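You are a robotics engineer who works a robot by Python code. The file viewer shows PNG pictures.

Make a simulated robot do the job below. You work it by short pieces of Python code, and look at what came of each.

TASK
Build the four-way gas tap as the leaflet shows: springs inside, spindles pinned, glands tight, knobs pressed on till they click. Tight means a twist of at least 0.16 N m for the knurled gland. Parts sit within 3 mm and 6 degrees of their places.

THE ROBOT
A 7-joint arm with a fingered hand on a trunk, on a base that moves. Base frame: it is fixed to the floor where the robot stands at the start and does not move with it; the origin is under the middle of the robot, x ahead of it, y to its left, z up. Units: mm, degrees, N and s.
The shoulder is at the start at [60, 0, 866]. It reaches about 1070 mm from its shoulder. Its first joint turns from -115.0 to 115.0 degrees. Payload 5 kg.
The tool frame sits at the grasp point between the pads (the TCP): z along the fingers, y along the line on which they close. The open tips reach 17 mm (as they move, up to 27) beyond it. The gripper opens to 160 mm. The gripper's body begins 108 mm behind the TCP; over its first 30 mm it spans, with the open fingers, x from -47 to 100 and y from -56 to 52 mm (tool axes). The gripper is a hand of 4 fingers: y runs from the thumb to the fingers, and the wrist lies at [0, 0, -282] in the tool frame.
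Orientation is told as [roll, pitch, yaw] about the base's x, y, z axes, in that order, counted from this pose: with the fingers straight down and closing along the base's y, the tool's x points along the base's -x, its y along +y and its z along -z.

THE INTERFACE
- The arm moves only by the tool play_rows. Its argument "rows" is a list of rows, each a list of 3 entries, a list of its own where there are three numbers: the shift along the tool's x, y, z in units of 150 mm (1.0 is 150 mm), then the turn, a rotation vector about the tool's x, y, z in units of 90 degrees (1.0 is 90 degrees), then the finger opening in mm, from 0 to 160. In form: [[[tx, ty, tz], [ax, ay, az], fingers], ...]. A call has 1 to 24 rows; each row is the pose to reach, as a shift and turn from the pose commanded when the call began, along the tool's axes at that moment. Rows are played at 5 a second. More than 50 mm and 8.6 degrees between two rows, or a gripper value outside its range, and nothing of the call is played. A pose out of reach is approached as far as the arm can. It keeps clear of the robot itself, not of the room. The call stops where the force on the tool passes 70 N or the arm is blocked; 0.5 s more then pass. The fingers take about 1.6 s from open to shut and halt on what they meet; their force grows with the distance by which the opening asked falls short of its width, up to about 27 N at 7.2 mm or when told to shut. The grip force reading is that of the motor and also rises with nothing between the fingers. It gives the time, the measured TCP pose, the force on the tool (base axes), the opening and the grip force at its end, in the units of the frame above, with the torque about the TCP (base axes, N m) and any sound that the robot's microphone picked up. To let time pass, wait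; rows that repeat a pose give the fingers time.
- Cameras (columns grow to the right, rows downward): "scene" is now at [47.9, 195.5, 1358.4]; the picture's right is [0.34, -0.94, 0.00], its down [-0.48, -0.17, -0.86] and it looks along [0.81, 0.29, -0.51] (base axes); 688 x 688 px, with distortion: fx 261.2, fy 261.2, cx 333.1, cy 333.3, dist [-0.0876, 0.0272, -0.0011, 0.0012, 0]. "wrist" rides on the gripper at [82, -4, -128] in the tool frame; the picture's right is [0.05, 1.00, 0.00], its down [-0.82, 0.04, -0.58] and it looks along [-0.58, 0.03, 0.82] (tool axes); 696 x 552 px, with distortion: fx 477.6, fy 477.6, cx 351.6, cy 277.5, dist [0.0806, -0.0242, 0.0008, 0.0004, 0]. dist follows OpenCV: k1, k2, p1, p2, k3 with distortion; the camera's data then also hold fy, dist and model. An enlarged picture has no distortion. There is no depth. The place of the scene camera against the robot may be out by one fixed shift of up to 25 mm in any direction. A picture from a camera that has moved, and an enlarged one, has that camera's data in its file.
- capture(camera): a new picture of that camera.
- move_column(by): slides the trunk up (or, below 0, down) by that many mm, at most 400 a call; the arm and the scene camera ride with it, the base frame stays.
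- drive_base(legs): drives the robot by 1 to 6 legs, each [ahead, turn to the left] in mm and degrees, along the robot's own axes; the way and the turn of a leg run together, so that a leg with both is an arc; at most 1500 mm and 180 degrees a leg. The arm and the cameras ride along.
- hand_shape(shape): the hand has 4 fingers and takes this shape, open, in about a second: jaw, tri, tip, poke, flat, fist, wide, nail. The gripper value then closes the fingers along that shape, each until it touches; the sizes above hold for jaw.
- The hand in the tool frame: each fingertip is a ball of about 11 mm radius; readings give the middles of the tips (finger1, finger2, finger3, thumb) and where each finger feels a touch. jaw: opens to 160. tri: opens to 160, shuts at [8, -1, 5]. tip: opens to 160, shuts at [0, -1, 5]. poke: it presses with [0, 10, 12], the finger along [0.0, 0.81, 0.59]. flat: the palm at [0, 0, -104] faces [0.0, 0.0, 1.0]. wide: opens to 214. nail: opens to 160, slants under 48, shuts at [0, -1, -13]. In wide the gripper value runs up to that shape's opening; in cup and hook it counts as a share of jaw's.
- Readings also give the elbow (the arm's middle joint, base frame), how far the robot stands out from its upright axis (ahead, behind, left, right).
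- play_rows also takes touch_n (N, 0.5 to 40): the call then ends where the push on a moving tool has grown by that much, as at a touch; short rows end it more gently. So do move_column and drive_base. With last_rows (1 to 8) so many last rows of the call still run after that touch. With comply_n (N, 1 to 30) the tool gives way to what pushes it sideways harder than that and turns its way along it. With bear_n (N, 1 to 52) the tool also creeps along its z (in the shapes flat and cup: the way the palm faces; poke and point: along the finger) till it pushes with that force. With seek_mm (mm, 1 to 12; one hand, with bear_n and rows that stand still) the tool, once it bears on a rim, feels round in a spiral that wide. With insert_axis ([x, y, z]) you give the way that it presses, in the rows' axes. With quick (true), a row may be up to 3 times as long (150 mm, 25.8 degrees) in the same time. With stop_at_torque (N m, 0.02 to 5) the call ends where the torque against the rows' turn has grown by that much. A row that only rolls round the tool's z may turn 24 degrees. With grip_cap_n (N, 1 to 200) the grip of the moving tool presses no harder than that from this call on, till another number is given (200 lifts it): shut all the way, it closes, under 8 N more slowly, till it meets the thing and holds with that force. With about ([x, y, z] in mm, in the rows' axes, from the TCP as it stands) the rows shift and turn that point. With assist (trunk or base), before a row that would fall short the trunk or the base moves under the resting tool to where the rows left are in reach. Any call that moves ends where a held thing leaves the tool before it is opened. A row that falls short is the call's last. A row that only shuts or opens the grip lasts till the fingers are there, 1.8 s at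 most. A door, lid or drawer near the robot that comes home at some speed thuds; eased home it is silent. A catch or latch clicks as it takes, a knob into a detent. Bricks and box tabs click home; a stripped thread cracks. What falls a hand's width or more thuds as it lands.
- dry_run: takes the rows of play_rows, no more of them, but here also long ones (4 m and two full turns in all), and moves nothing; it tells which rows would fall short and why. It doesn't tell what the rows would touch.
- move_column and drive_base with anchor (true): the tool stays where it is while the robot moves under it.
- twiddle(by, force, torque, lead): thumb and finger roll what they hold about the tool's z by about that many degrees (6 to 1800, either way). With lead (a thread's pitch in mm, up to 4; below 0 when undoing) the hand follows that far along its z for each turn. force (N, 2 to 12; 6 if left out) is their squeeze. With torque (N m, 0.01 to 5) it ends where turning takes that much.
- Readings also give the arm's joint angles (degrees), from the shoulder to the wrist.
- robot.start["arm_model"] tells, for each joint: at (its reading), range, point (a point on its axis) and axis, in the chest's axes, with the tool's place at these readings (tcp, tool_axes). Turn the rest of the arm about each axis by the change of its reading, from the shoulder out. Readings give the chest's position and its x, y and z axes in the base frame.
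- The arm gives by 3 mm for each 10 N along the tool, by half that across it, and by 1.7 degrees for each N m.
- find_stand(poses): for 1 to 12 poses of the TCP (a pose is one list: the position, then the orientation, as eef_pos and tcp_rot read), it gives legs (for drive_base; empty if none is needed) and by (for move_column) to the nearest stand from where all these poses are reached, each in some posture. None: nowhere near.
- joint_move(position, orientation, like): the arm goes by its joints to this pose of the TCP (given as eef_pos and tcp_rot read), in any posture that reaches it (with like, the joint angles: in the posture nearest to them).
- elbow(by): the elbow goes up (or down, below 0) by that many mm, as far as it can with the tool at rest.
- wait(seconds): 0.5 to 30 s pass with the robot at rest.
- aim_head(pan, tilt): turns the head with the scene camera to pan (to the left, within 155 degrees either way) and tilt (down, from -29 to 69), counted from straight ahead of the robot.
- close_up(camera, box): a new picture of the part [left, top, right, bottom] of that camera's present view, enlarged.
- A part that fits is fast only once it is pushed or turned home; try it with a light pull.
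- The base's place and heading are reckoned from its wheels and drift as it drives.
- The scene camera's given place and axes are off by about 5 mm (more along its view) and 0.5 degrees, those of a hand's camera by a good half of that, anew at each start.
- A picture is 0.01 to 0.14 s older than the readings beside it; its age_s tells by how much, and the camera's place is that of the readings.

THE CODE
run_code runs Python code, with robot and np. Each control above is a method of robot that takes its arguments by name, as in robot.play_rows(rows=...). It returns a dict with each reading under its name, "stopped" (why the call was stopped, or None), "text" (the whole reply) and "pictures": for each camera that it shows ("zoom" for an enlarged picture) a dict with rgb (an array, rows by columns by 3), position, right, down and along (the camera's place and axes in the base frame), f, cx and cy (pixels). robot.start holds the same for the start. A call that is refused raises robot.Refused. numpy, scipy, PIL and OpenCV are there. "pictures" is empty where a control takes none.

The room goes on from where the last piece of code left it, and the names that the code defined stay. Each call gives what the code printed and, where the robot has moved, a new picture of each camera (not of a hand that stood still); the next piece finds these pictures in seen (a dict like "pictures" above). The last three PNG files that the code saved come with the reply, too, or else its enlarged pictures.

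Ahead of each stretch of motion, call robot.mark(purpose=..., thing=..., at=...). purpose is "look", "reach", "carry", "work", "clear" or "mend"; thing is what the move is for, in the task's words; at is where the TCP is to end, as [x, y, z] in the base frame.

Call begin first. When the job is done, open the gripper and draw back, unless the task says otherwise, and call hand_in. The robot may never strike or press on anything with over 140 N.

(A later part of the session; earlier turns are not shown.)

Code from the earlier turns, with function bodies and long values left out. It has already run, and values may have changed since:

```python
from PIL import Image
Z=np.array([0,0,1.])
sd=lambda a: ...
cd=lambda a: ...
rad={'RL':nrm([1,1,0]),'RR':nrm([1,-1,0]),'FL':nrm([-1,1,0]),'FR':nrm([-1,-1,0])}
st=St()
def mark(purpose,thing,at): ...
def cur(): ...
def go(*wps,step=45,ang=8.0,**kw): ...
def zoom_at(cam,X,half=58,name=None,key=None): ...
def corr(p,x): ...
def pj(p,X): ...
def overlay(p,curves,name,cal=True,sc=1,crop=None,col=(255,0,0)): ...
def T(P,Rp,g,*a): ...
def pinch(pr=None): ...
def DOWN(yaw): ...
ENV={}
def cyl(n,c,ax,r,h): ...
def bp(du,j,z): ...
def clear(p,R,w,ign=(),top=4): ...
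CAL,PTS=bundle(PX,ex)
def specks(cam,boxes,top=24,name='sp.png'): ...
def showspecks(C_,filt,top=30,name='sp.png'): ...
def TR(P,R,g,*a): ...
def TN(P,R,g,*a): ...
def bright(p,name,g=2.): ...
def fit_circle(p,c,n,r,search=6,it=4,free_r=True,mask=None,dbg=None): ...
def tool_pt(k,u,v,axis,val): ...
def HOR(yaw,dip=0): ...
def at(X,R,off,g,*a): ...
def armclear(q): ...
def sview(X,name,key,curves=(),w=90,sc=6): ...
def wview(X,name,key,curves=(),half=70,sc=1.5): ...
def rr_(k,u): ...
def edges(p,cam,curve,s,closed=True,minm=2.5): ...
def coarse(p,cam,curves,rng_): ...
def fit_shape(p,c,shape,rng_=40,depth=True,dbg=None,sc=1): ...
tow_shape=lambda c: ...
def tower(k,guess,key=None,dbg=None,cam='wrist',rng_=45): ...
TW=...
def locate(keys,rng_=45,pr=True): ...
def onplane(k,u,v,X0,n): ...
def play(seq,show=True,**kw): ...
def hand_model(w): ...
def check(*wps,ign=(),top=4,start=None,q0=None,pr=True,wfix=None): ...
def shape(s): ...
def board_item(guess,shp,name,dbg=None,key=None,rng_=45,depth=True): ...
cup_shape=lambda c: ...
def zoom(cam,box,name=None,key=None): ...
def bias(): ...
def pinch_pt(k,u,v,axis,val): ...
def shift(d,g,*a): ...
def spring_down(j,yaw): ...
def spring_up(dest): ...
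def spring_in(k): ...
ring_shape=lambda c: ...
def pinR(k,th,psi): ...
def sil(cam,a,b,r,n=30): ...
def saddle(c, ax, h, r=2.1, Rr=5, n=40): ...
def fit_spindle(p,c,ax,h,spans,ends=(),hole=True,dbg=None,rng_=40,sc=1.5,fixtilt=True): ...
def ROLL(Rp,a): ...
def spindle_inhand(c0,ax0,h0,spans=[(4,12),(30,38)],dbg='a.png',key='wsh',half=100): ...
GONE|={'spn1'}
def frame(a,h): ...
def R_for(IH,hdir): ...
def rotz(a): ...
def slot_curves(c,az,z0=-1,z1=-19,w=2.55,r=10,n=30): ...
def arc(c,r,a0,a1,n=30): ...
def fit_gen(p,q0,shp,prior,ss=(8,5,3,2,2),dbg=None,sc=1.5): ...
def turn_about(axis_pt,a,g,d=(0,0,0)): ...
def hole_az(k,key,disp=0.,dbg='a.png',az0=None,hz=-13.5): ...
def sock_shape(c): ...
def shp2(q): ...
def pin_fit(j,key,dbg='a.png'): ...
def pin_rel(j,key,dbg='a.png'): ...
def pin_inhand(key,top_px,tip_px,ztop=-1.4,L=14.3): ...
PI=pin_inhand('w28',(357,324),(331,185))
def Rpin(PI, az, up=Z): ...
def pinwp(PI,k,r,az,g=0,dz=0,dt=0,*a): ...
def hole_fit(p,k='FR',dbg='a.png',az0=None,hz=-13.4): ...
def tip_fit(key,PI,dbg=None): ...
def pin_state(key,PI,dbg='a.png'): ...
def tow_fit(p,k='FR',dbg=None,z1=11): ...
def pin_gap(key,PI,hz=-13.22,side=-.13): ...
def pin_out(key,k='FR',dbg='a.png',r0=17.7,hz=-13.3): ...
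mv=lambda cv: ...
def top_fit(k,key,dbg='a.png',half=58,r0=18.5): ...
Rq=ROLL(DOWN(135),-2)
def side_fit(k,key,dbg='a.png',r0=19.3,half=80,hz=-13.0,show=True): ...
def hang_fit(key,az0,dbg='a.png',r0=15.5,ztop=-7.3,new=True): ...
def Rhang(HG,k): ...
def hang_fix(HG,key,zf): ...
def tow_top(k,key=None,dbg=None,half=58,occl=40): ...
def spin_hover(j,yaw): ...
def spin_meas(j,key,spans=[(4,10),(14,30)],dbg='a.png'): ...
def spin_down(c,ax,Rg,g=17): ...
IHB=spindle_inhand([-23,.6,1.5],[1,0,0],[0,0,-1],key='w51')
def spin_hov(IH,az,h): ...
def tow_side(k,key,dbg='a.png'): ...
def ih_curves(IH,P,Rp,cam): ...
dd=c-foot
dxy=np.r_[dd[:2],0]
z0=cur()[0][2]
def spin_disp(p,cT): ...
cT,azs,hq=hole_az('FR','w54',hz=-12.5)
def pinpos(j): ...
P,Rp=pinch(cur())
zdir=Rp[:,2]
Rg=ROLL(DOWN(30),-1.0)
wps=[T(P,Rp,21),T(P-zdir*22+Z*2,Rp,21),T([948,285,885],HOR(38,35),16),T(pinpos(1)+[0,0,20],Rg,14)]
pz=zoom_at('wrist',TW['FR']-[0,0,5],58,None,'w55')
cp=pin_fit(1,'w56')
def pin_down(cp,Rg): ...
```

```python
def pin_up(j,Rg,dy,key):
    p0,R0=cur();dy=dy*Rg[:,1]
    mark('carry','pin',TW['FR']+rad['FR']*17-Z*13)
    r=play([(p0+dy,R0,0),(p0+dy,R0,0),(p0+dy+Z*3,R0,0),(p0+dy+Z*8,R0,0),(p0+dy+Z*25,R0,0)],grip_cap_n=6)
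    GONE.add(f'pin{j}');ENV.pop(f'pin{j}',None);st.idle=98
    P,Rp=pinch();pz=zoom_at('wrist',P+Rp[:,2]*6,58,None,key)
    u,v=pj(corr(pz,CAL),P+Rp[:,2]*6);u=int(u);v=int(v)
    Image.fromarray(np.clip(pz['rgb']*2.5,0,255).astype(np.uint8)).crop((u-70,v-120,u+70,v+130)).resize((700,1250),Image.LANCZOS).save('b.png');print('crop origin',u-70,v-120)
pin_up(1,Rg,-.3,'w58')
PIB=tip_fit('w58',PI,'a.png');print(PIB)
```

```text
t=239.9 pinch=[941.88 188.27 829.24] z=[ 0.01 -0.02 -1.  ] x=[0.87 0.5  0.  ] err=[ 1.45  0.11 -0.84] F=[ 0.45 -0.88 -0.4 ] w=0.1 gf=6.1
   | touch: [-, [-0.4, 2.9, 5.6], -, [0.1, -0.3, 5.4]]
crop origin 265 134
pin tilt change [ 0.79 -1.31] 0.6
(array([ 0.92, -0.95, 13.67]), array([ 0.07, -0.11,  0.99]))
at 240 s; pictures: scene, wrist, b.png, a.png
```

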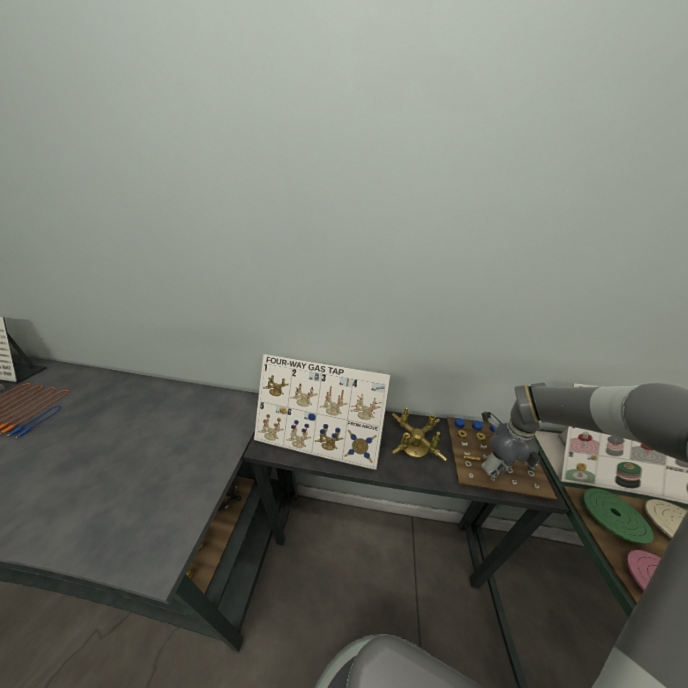

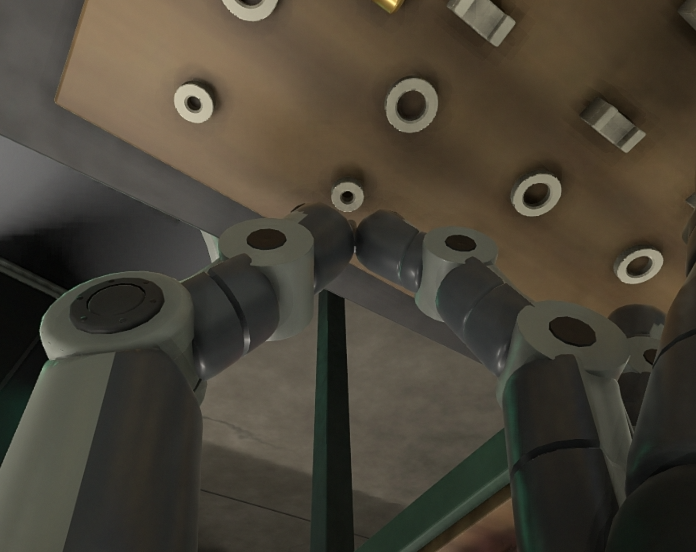

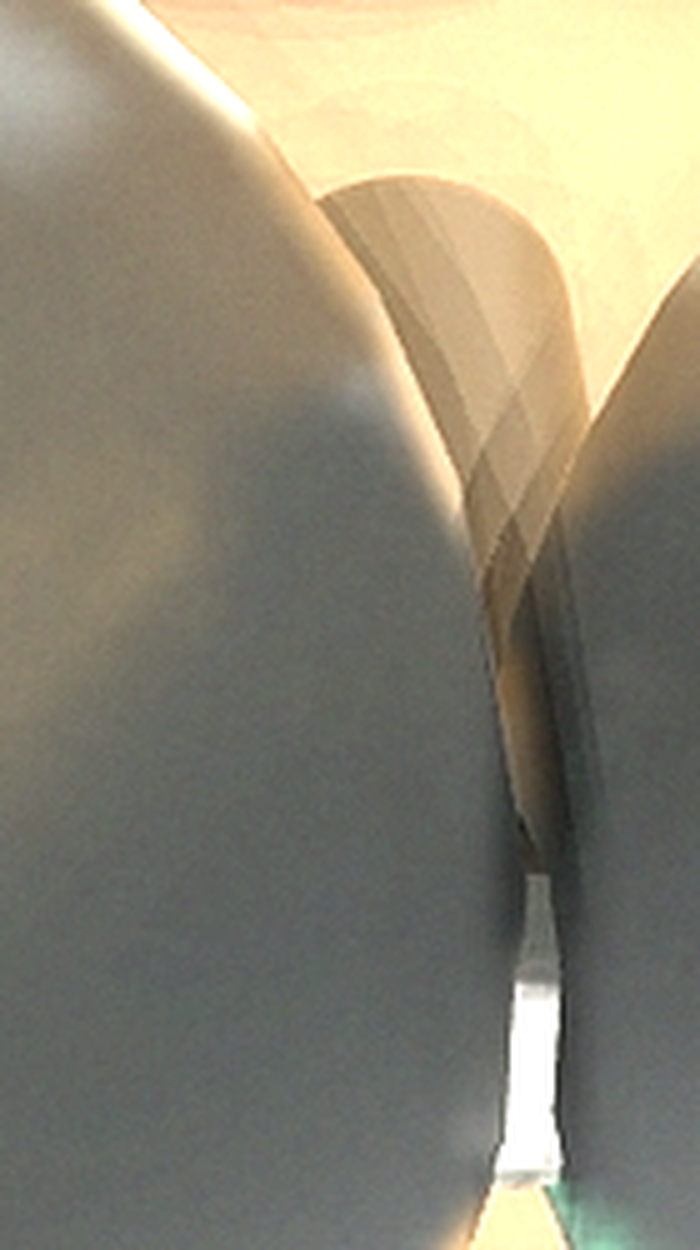

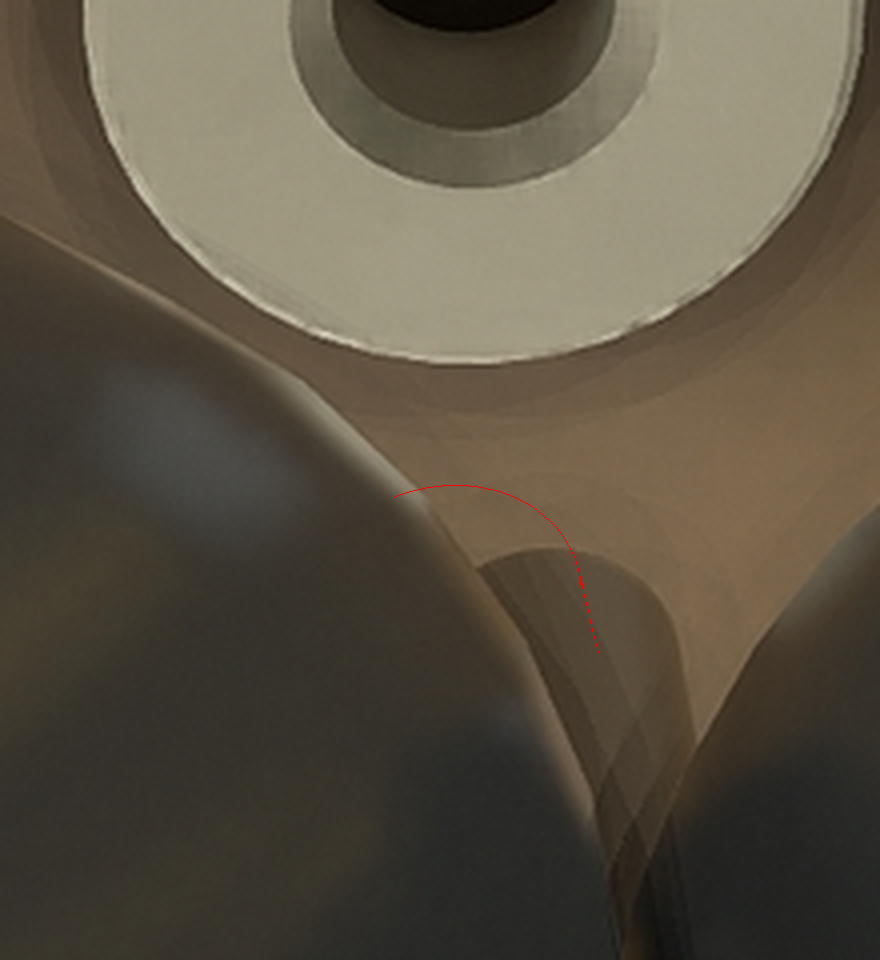

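```python
PIB=pin_inhand('w58',(373,339),(346.4,198.6),-1.7);PIB=tip_fit('w58',PIB,'c.png');print(PIB)
wps=[T([943,270,865],HOR(36,45),0),pinwp(PIB,'FR',26,45.5,0,-.2),pinwp(PIB,'FR',15,45.5,0,-.2,0,12)]
check(*wps)
go(*wps)
def pin_front(key,PI):
    pz=zoom_at('wrist',TW['FR']-[0,0,9],58,None,key);cam=corr(pz,CAL)
    c_,e_=tow_fit(pz,z1=11);t=np.cross(Z,rad['FR']);e=-rad['FR']
    shp2=lambda q:[saddle(c_+t*q[1]+Z*q[0],Z,rad['FR'])]
    q2,e2=min((fit_gen(pz,[-13.5,s],shp2,[.05,.05],ss=(10,6,3,2)) for s in(-.4,0,.4)),key=lambda x:x[1])
    PIn=tip_fit(key,PI,'b.png');P,Rp=pinch(pz['tcp']);tip=P+Rp@PIn[0];op=c_+Z*q2[0]+t*q2[1]+rad['FR']*5
    u,v=pj(cam,tip);overlay(pz,shp2(q2)+slot_curves(c_,224.6),'a.png',sc=3,crop=(int(u-150),int(v-250),int(u+150),int(v+60)))
    ax=Rp@PIn[1];print('hole z, side',q2,round(e2,2),'| opening - tip: along',(op-tip)@e,'side',(op-tip)@t,'up',(op-tip)[2],'| pin dir side, up',np.degrees(ax@t),np.degrees(ax[2]))
    return PIn,op-tip,ax,q2
PIB2,dd,axp,hq=pin_front('w59',PIB)
```

```text
top ring [-0.81  1.93 -1.7 ] tip ring [-0.02  0.73 12.53] tilt x,y deg [ 3.17 -4.82]
pin tilt change [ 0.1  -0.56] 0.23
(array([ 0.05,  0.5 , 13.41]), array([ 0.06, -0.09,  0.99]))
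clear [(6.6, 'towFR', 'fingernail', 31), (15.2, 'SFR', 'fingernail', 31), (15.2, 'nozFR', 'thumbtip', 25), (17.1, 'nutFR', 'fingertip', 31)] of 31 | arm (93.8, 'green') q [ 95. 109.  72. 125. -31.  17.  -4.] margin 17 ikerr 0.0
t=242.9 pinch=[968.7  348.1  871.17] z=[ 0.77  0.64 -0.06] x=[0.04 0.04 1.  ] err=[ 1.47  0.35 -0.59] F=[ 0.51 -0.06 -0.1 ] w=0.1 gf=5.9
   | touch: [-, [-1.0, 2.2, 4.7], -, [-0.8, -0.6, 5.3]]
pin tilt change [-1.19 -0.54] 0.23
hole z, side [-13.61   0.16] 0.21 | opening - tip: along 9.215829235057564 side 0.11253931902656279 up 1.3329372110669055 | pin dir side, up -0.7397828384020873 -1.2377740099530619
at 243 s; pictures: scene, wrist, c.png, b.png, a.png
```

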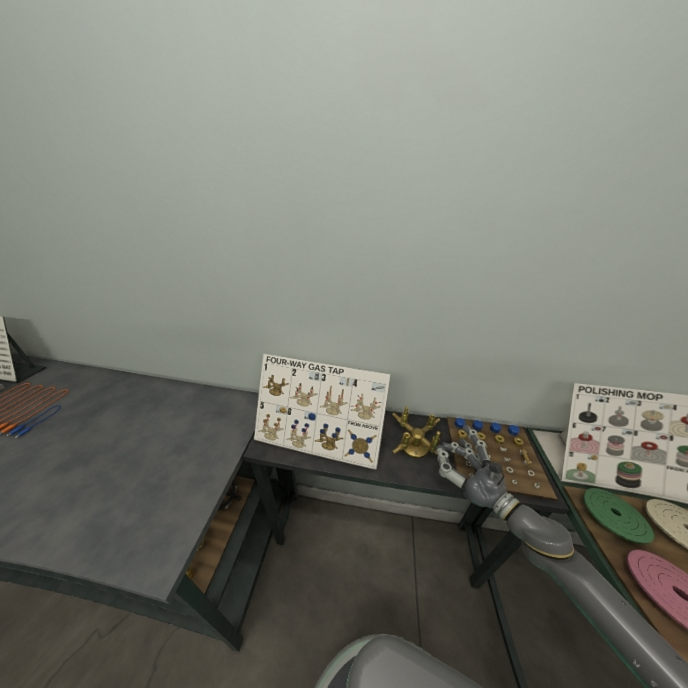

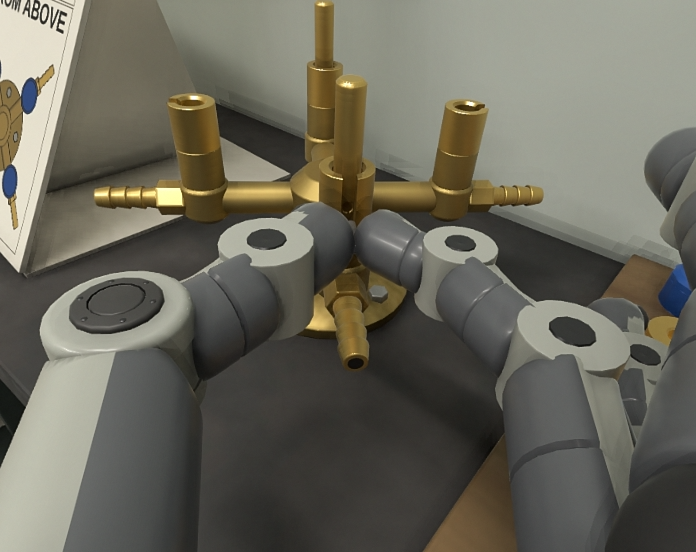

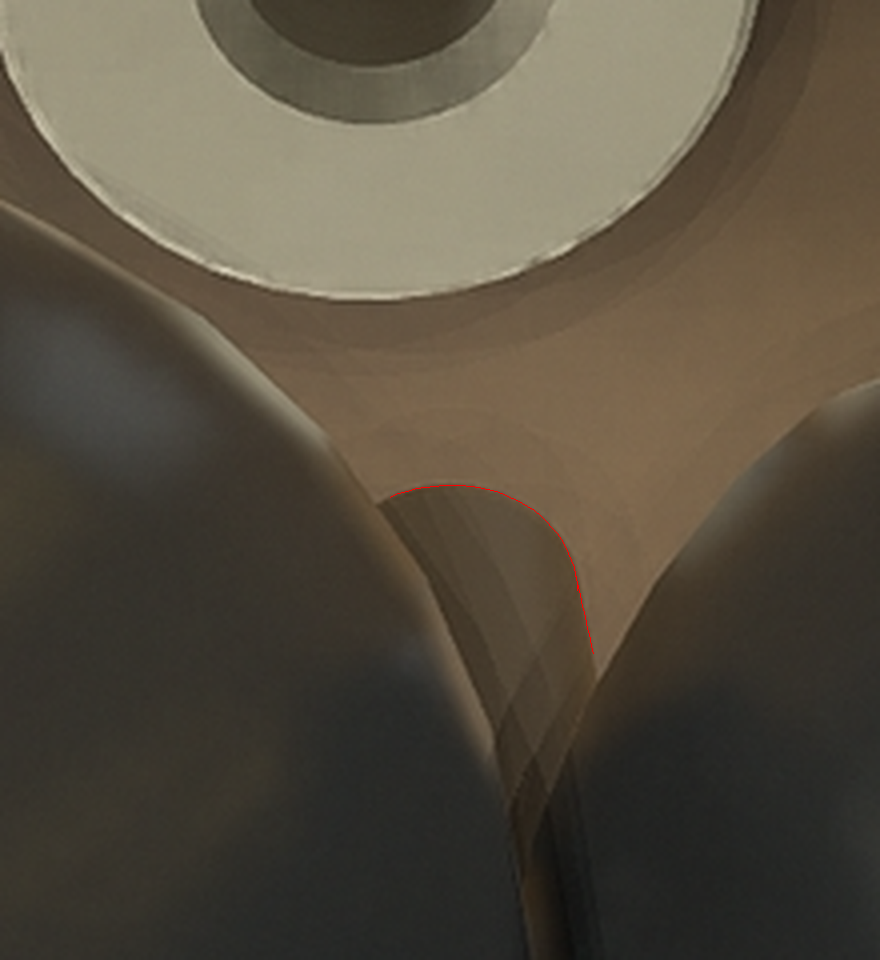

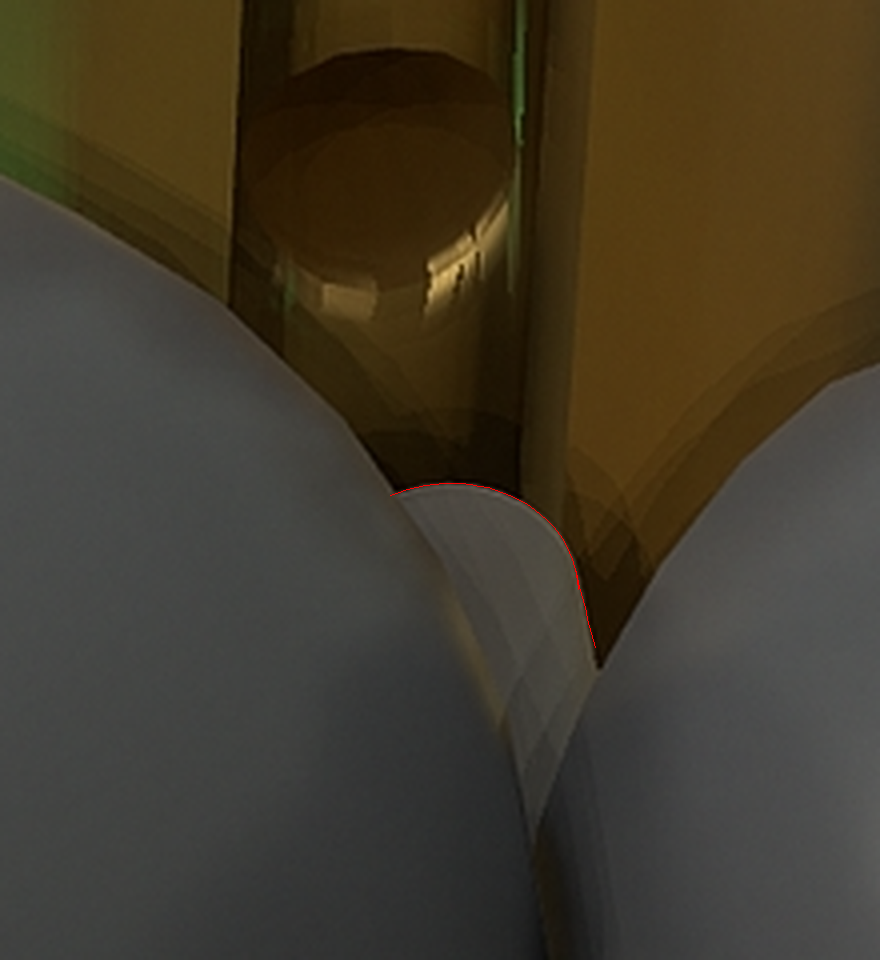

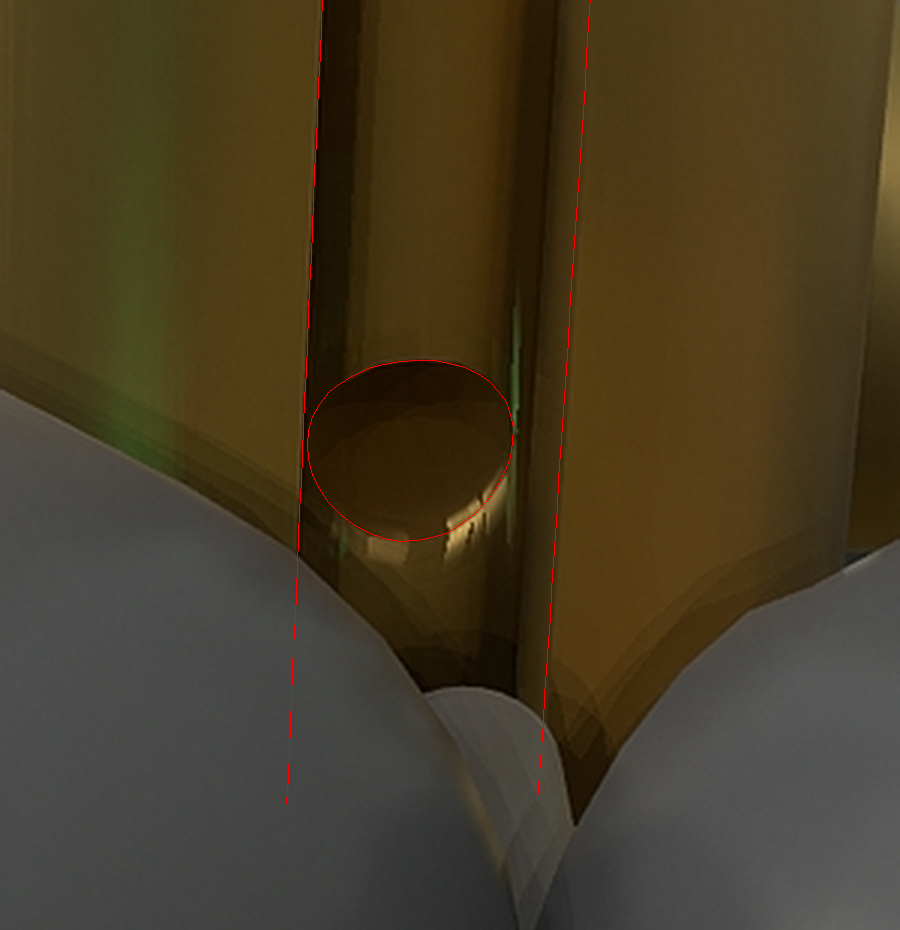

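```python
t=np.cross(Z,rad['FR']);e=-rad['FR']
def pin_feed(dd,extra=(-.25,.35),short=1.0):
    lat=t*(dd@t+extra[0])+Z*(dd[2]+extra[1]);al=dd@e-short
    return go(shift(lat+e*al*.3,0,2.5),shift(lat+e*al,0,2),touch_n=1.5)
r=pin_feed(dd)
PIB3,dd=pin_gap('w60',PIB2,hq[0],hq[1])
```

```text
t=244.1 pinch=[973.34 355.02 871.6 ] z=[ 0.77  0.64 -0.06] x=[0.04 0.04 1.  ] err=[ 0.39  1.37 -1.83] F=[ 0.13 -0.88  0.3 ] w=0.1 gf=5.7
   | touch: [-, [-0.3, 1.5, 4.4], -, [-0.5, -0.6, 5.5]]
pin tilt change [ 0.08 -0.2 ] 0.27
tower [ 0.78  1.23 -1.17] 0.26 opening - tip: along 1.98 side 0.63 up -0.75 | pinch r 20.26
at 244 s; pictures: scene, wrist, b.png, a.png
```

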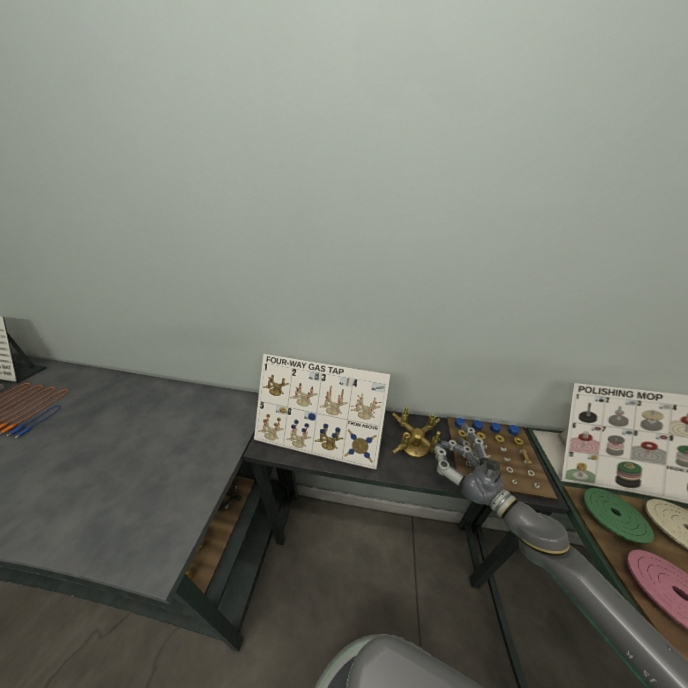

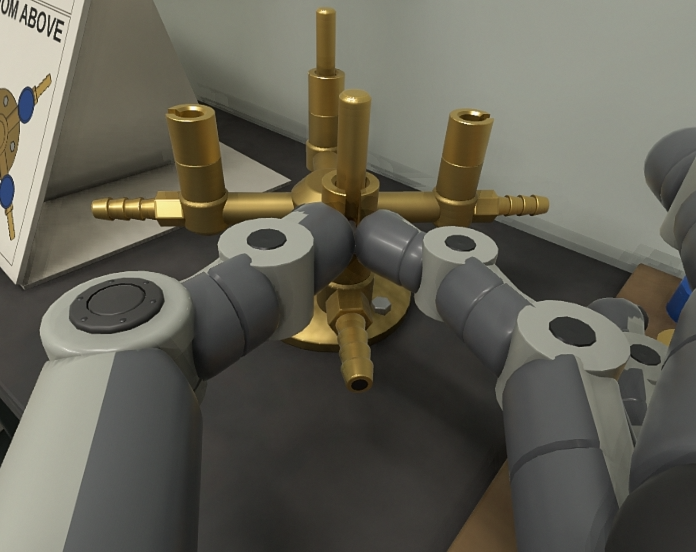

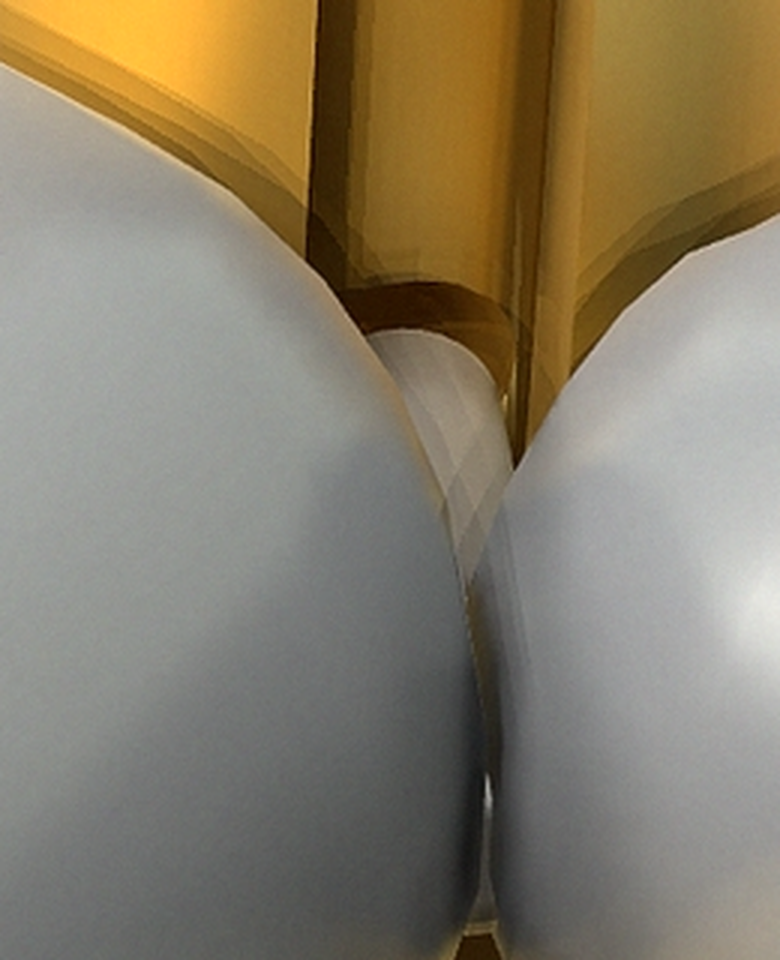

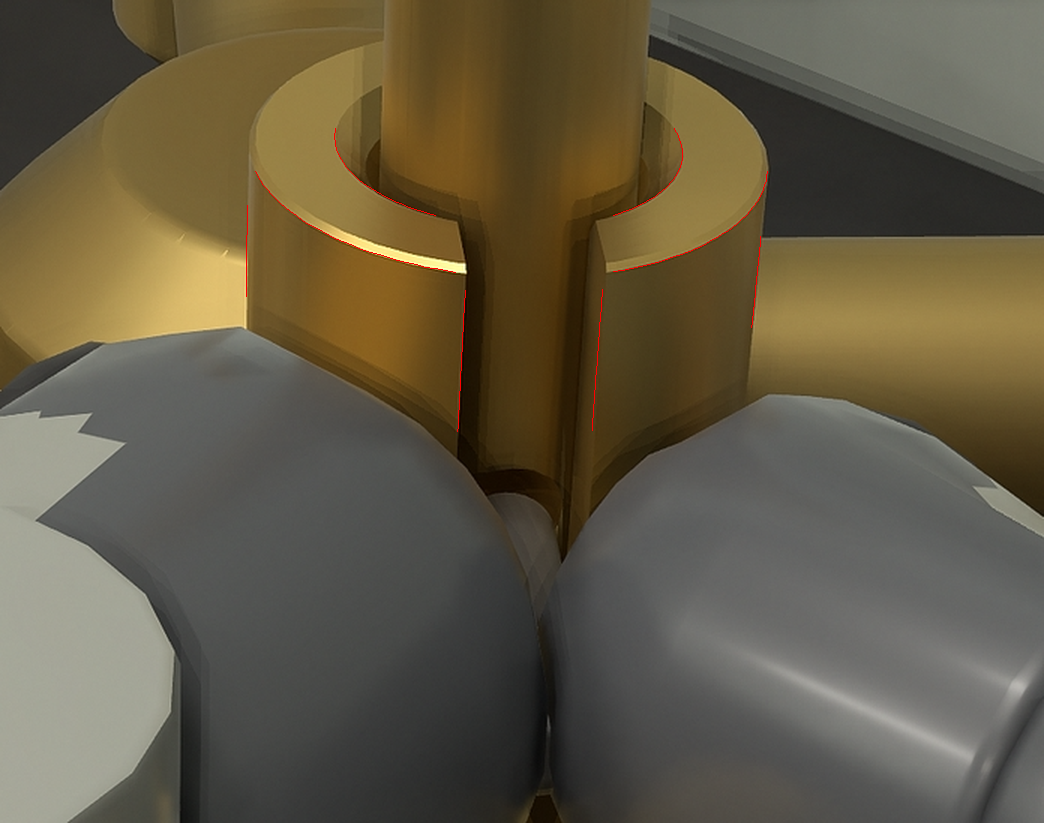

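```python
ee=np.array([cd(45.7),sd(45.7),0]);dc=t*.5-Z*.6
mark('work','pin into the spindle',cur()[0]+dc+ee*5)
r=go(shift(dc+ee*.5,0),shift(dc+ee*7,0,1),touch_n=4)
PIB4,dd=pin_gap('w61',PIB3,hq[0],hq[1])
```

```text
t=246.3 pinch=[976.74 356.77 872.34] z=[ 0.77  0.64 -0.06] x=[0.04 0.04 1.  ] err=[-1.46 -1.54 -0.5 ] F=[-2.62 -0.94  0.9 ] w=0.2 gf=6.1
   | touch: [-, [-0.1, 3.4, 5.5], -, [-1.5, -2.0, 6.1]]
   | stopped in row 8: the force on the tool changed by as much as was asked; the commanded pose now lies on the row's line, as far along as the tool got
pin tilt change [-2.33  1.06] 0.57
tower [ 0.66  0.33 -0.  ] 0.25 opening - tip: along -2.36 side -0.26 up 0.27 | pinch r 15.9
at 246 s; pictures: scene, wrist, b.png, a.png
```

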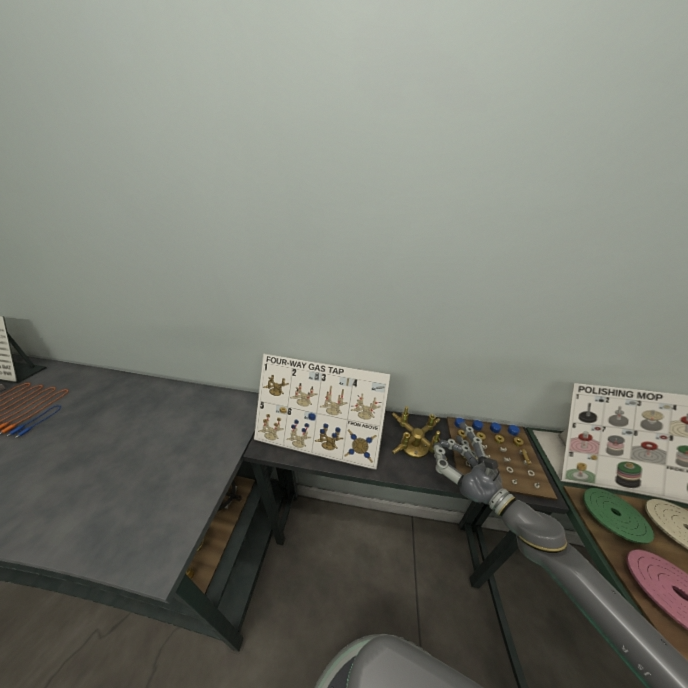

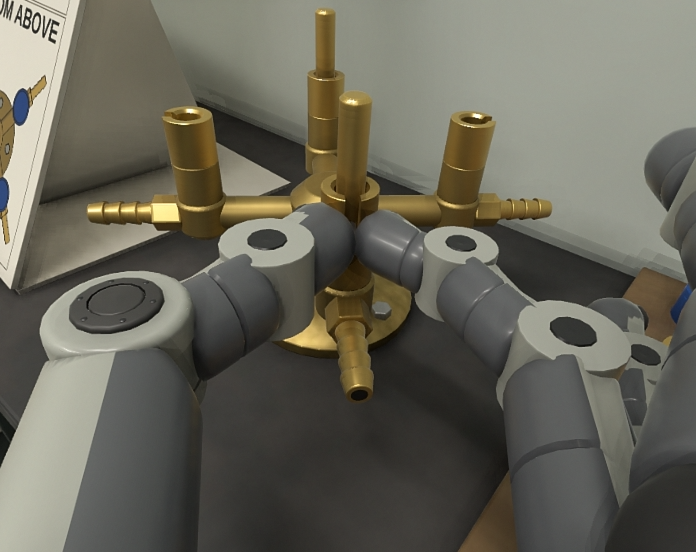

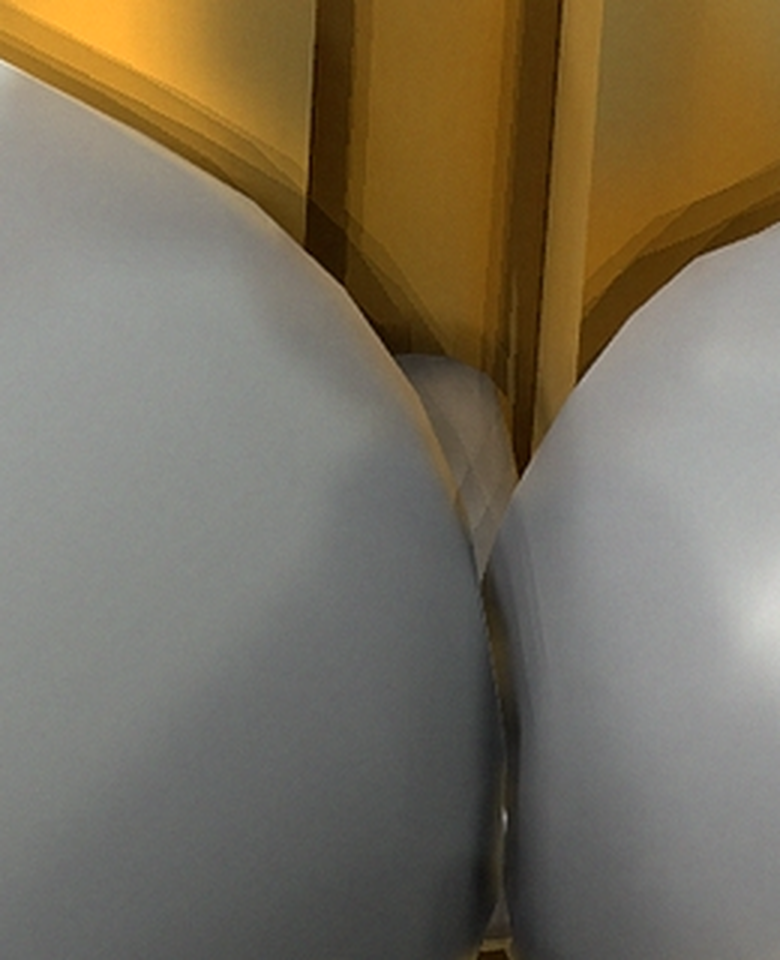

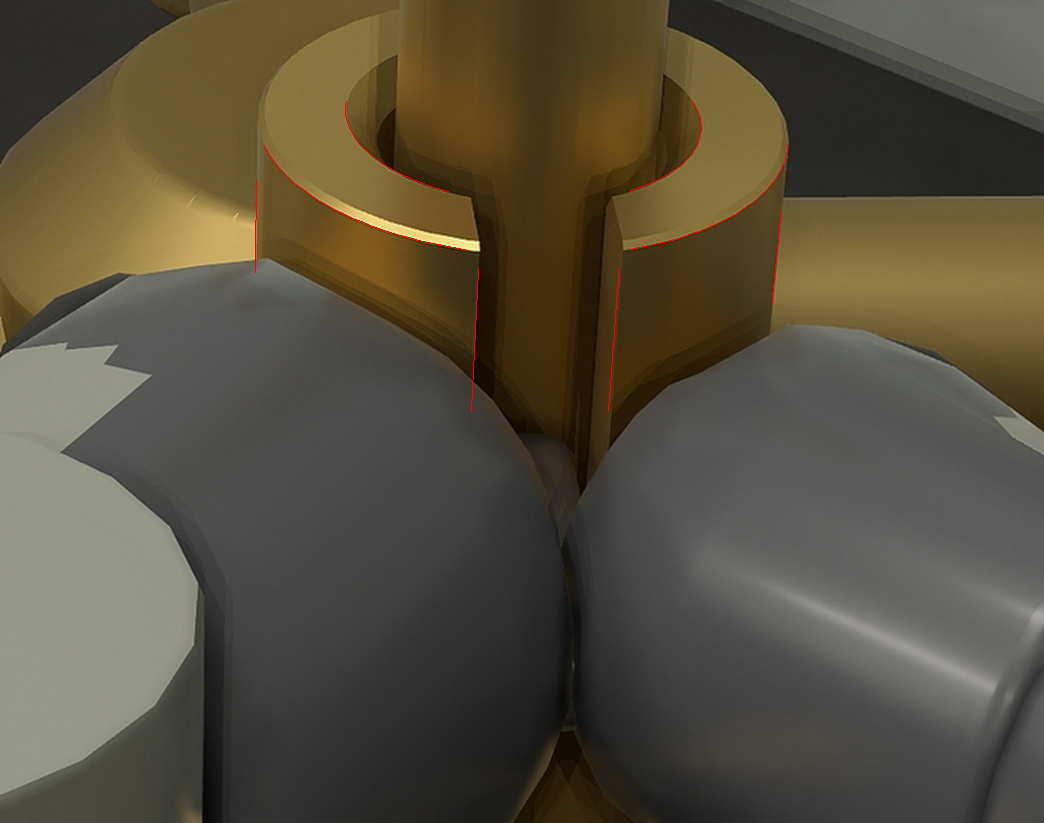

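```python
w=shift(ee*2,0);r=play([shift(ee*1,0),w,w])
mark('clear','pin',cur()[0]-ee*22)
r=play([shift(ee*0,9),shift(-ee*2,9),shift(-ee*12,9)])
st.idle=125
p,cam,c_,geo,shp=pin_out('w62');overlay(p,shp([18.5,0,0,0]),'a.png',sc=1.5)
```

```text
t=246.9 pinch=[977.27 357.   872.44] z=[ 0.77  0.64 -0.06] x=[0.04 0.04 1.  ] err=[-1.14 -1.53 -0.4 ] F=[-4.46 -2.76  0.2 ] w=0.1 gf=5.8
   | touch: [-, [-0.6, 2.7, 6.2], -, [-0.4, -3.6, 6.7]]
t=249.0 pinch=[969.52 349.05 870.44] z=[ 0.77  0.64 -0.06] x=[0.04 0.04 1.  ] err=[-0.51 -0.88 -2.39] F=[ 0.44  0.07 -0.6 ] w=9.8 gf=0.1
at 249 s; pictures: scene, wrist, a.png
```

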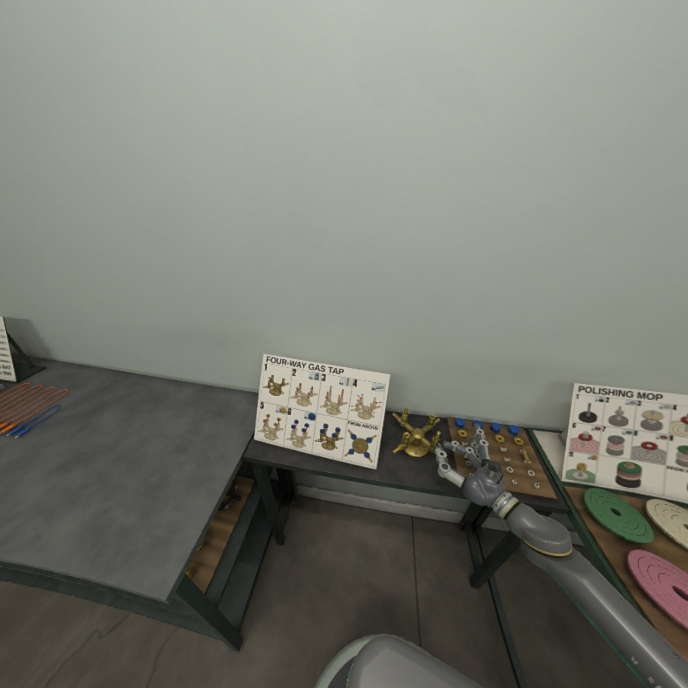

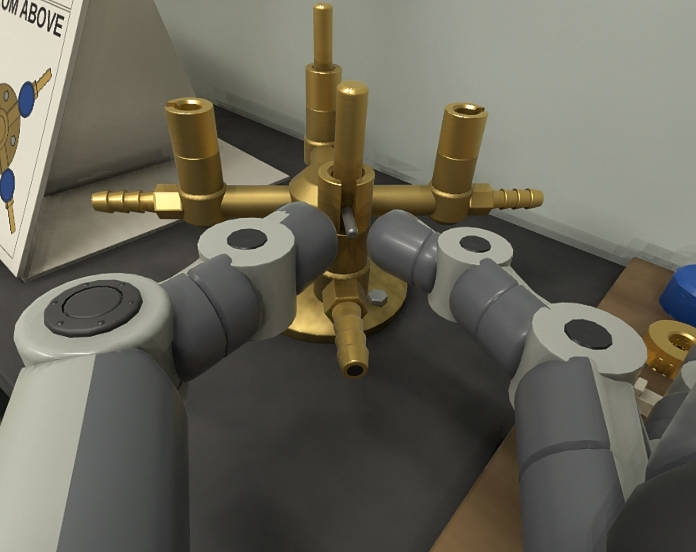

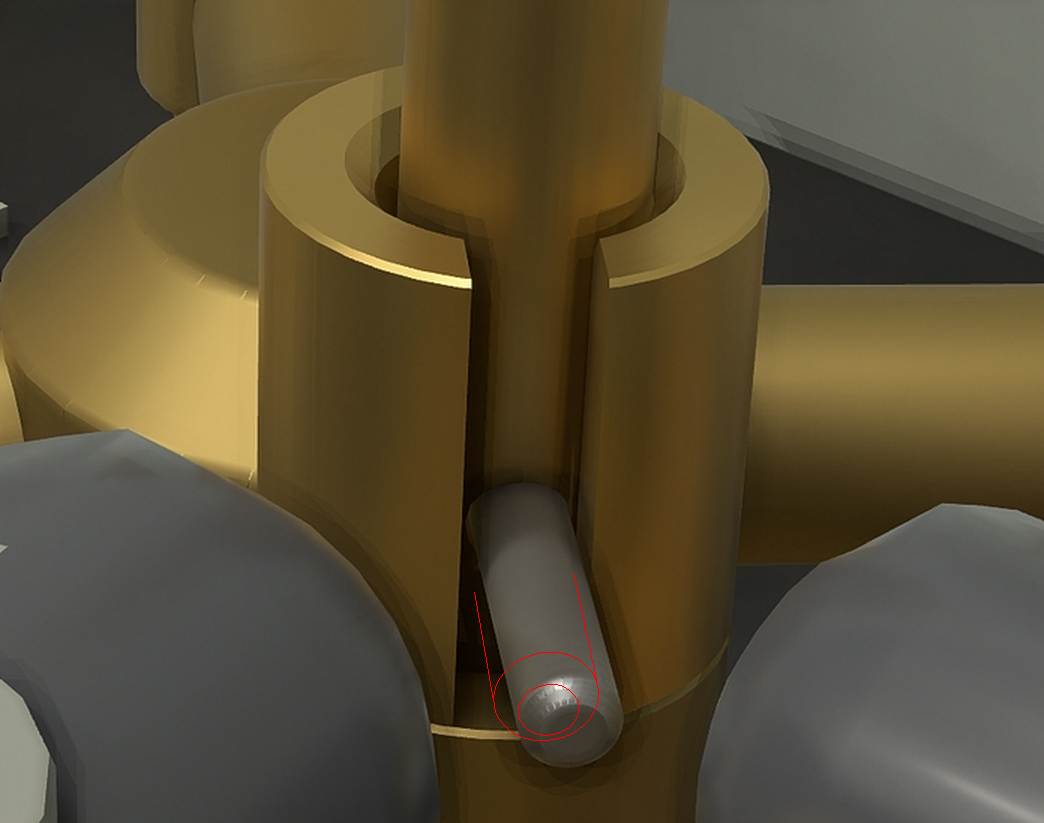

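```python
cyl('pinFR',TW['FR']-[0,0,13.3],rad['FR'],2,20)
P,Rp=pinch(cur())
t=np.cross(Z,rad['FR'])
wps=[T(P-ee*12+Z*2,Rp,9),T([960,342,925],HOR(60,35),30),T([976,356,945],HOR(98,70),42),T(TW['FR']+rad['FR']*5+Z*(29.5+14),Rq,42)]
q=check(*wps,ign=('pinFR',));check(T(TW['FR']+rad['FR']*5.3-Z*13,Rq,42),start=wps[-1][:2],q0=q,wfix=42,top=6)
mark('reach','pin',TW['FR']+rad['FR']*5-Z*13)
go(*wps)
c_,x_,en=side_fit('FR','w63',half=70,hz=-13.3)
```

```text
clear [(11.8, 'towFR', 'fingernail', 0), (16.0, 'SFR', 'fingertip', 45), (21.0, 'nutFR', 'thumbtip', 0), (22.7, 'nozFR', 'thumbtip', 0)] of 46 | arm (99.2, 'green') q [ 41.  45.  67.  96. -63.  78. -38.] margin 19 ikerr 0.0
clear [(6.4, 'towFR', 'fingertip', 7), (7.1, 'pinFR', 'thumbtip', 7), (11.5, 'SFR', 'fingertip', 4), (11.5, 'armFR', 'fingernail', 7), (12.2, 'towRL', 'f3', 7), (12.9, 'nozFR', 'thumbnail', 7)] of 7 | arm (151.4, 'wall') q [ 39.  48.  64.  99. -67.  72. -35.] margin 48 ikerr 0.0
t=253.3 pinch=[985.24 363.76 927.45] z=[ 0.02  0.03 -1.  ] x=[-0.71  0.71  0.01] err=[ 0.51  0.58 -0.66] F=[-0.6   0.09 -0.5 ] w=41.6 gf=0.1
tower [0.41 2.03 0.86] 0.27 pin r, az [20.06  2.33] 0.24 | end in pinch frame [ -0.11 -15.96  54.77] tower axis in pinch frame [ 0.71  4.07 55.46]
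at 253 s; pictures: scene, wrist, a.png
```

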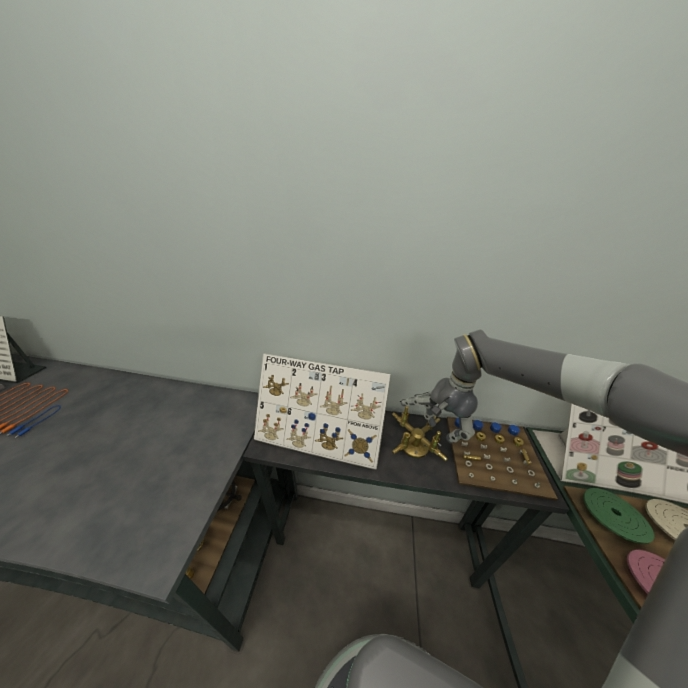

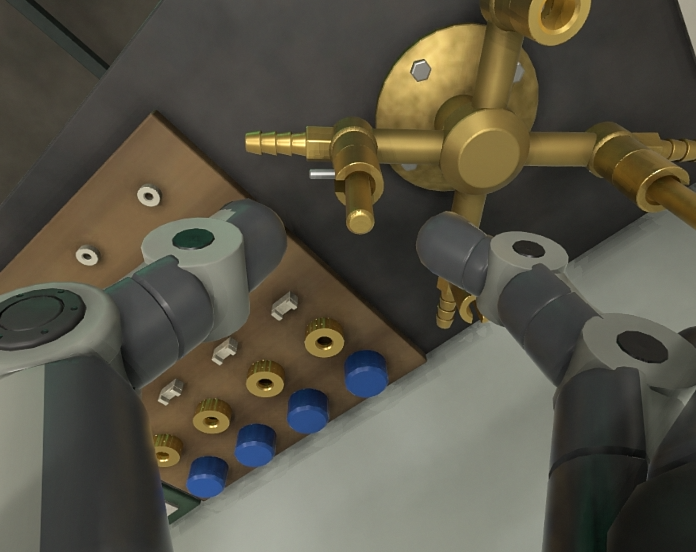

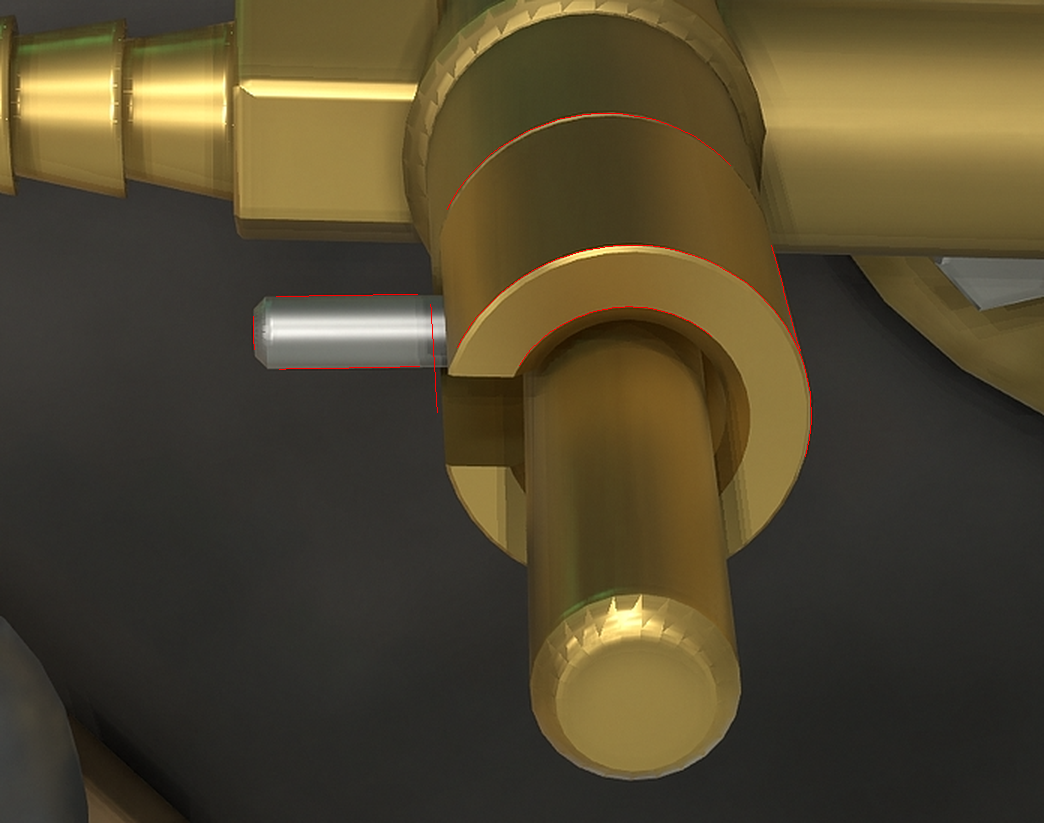

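```python
def straddle(k,c_,en,hz=-13.3):
    P,Rp=pinch();a=Rp.T@(c_+Z*hz-P);b_=Rp.T@(en-P)
    d=Rp@np.array([(a[0]+2*b_[0])/3,a[1]-4.3,b_[2]+.7])
    return go(shift(d+Z*22,42,14),shift(d,42,8),touch_n=4)
r=straddle('FR',c_,en)
c_,x_,en=side_fit('FR','w64',hz=-13.3)
```

```text
t=255.9 pinch=[986.16 365.44 871.34] z=[ 0.02  0.02 -1.  ] x=[-0.71  0.71  0.  ] err=[ 0.59  0.73 -1.32] F=[ 0.25  0.45 -0.1 ] w=41.6 gf=0.2
tower [-0.01  1.54  0.37] 0.26 pin r, az [20.09  2.54] 0.24 | end in pinch frame [ -0.45 -16.56  -0.9 ] tower axis in pinch frame [ 0.49  3.5  -0.21]
at 256 s; pictures: scene, wrist, a.png
```

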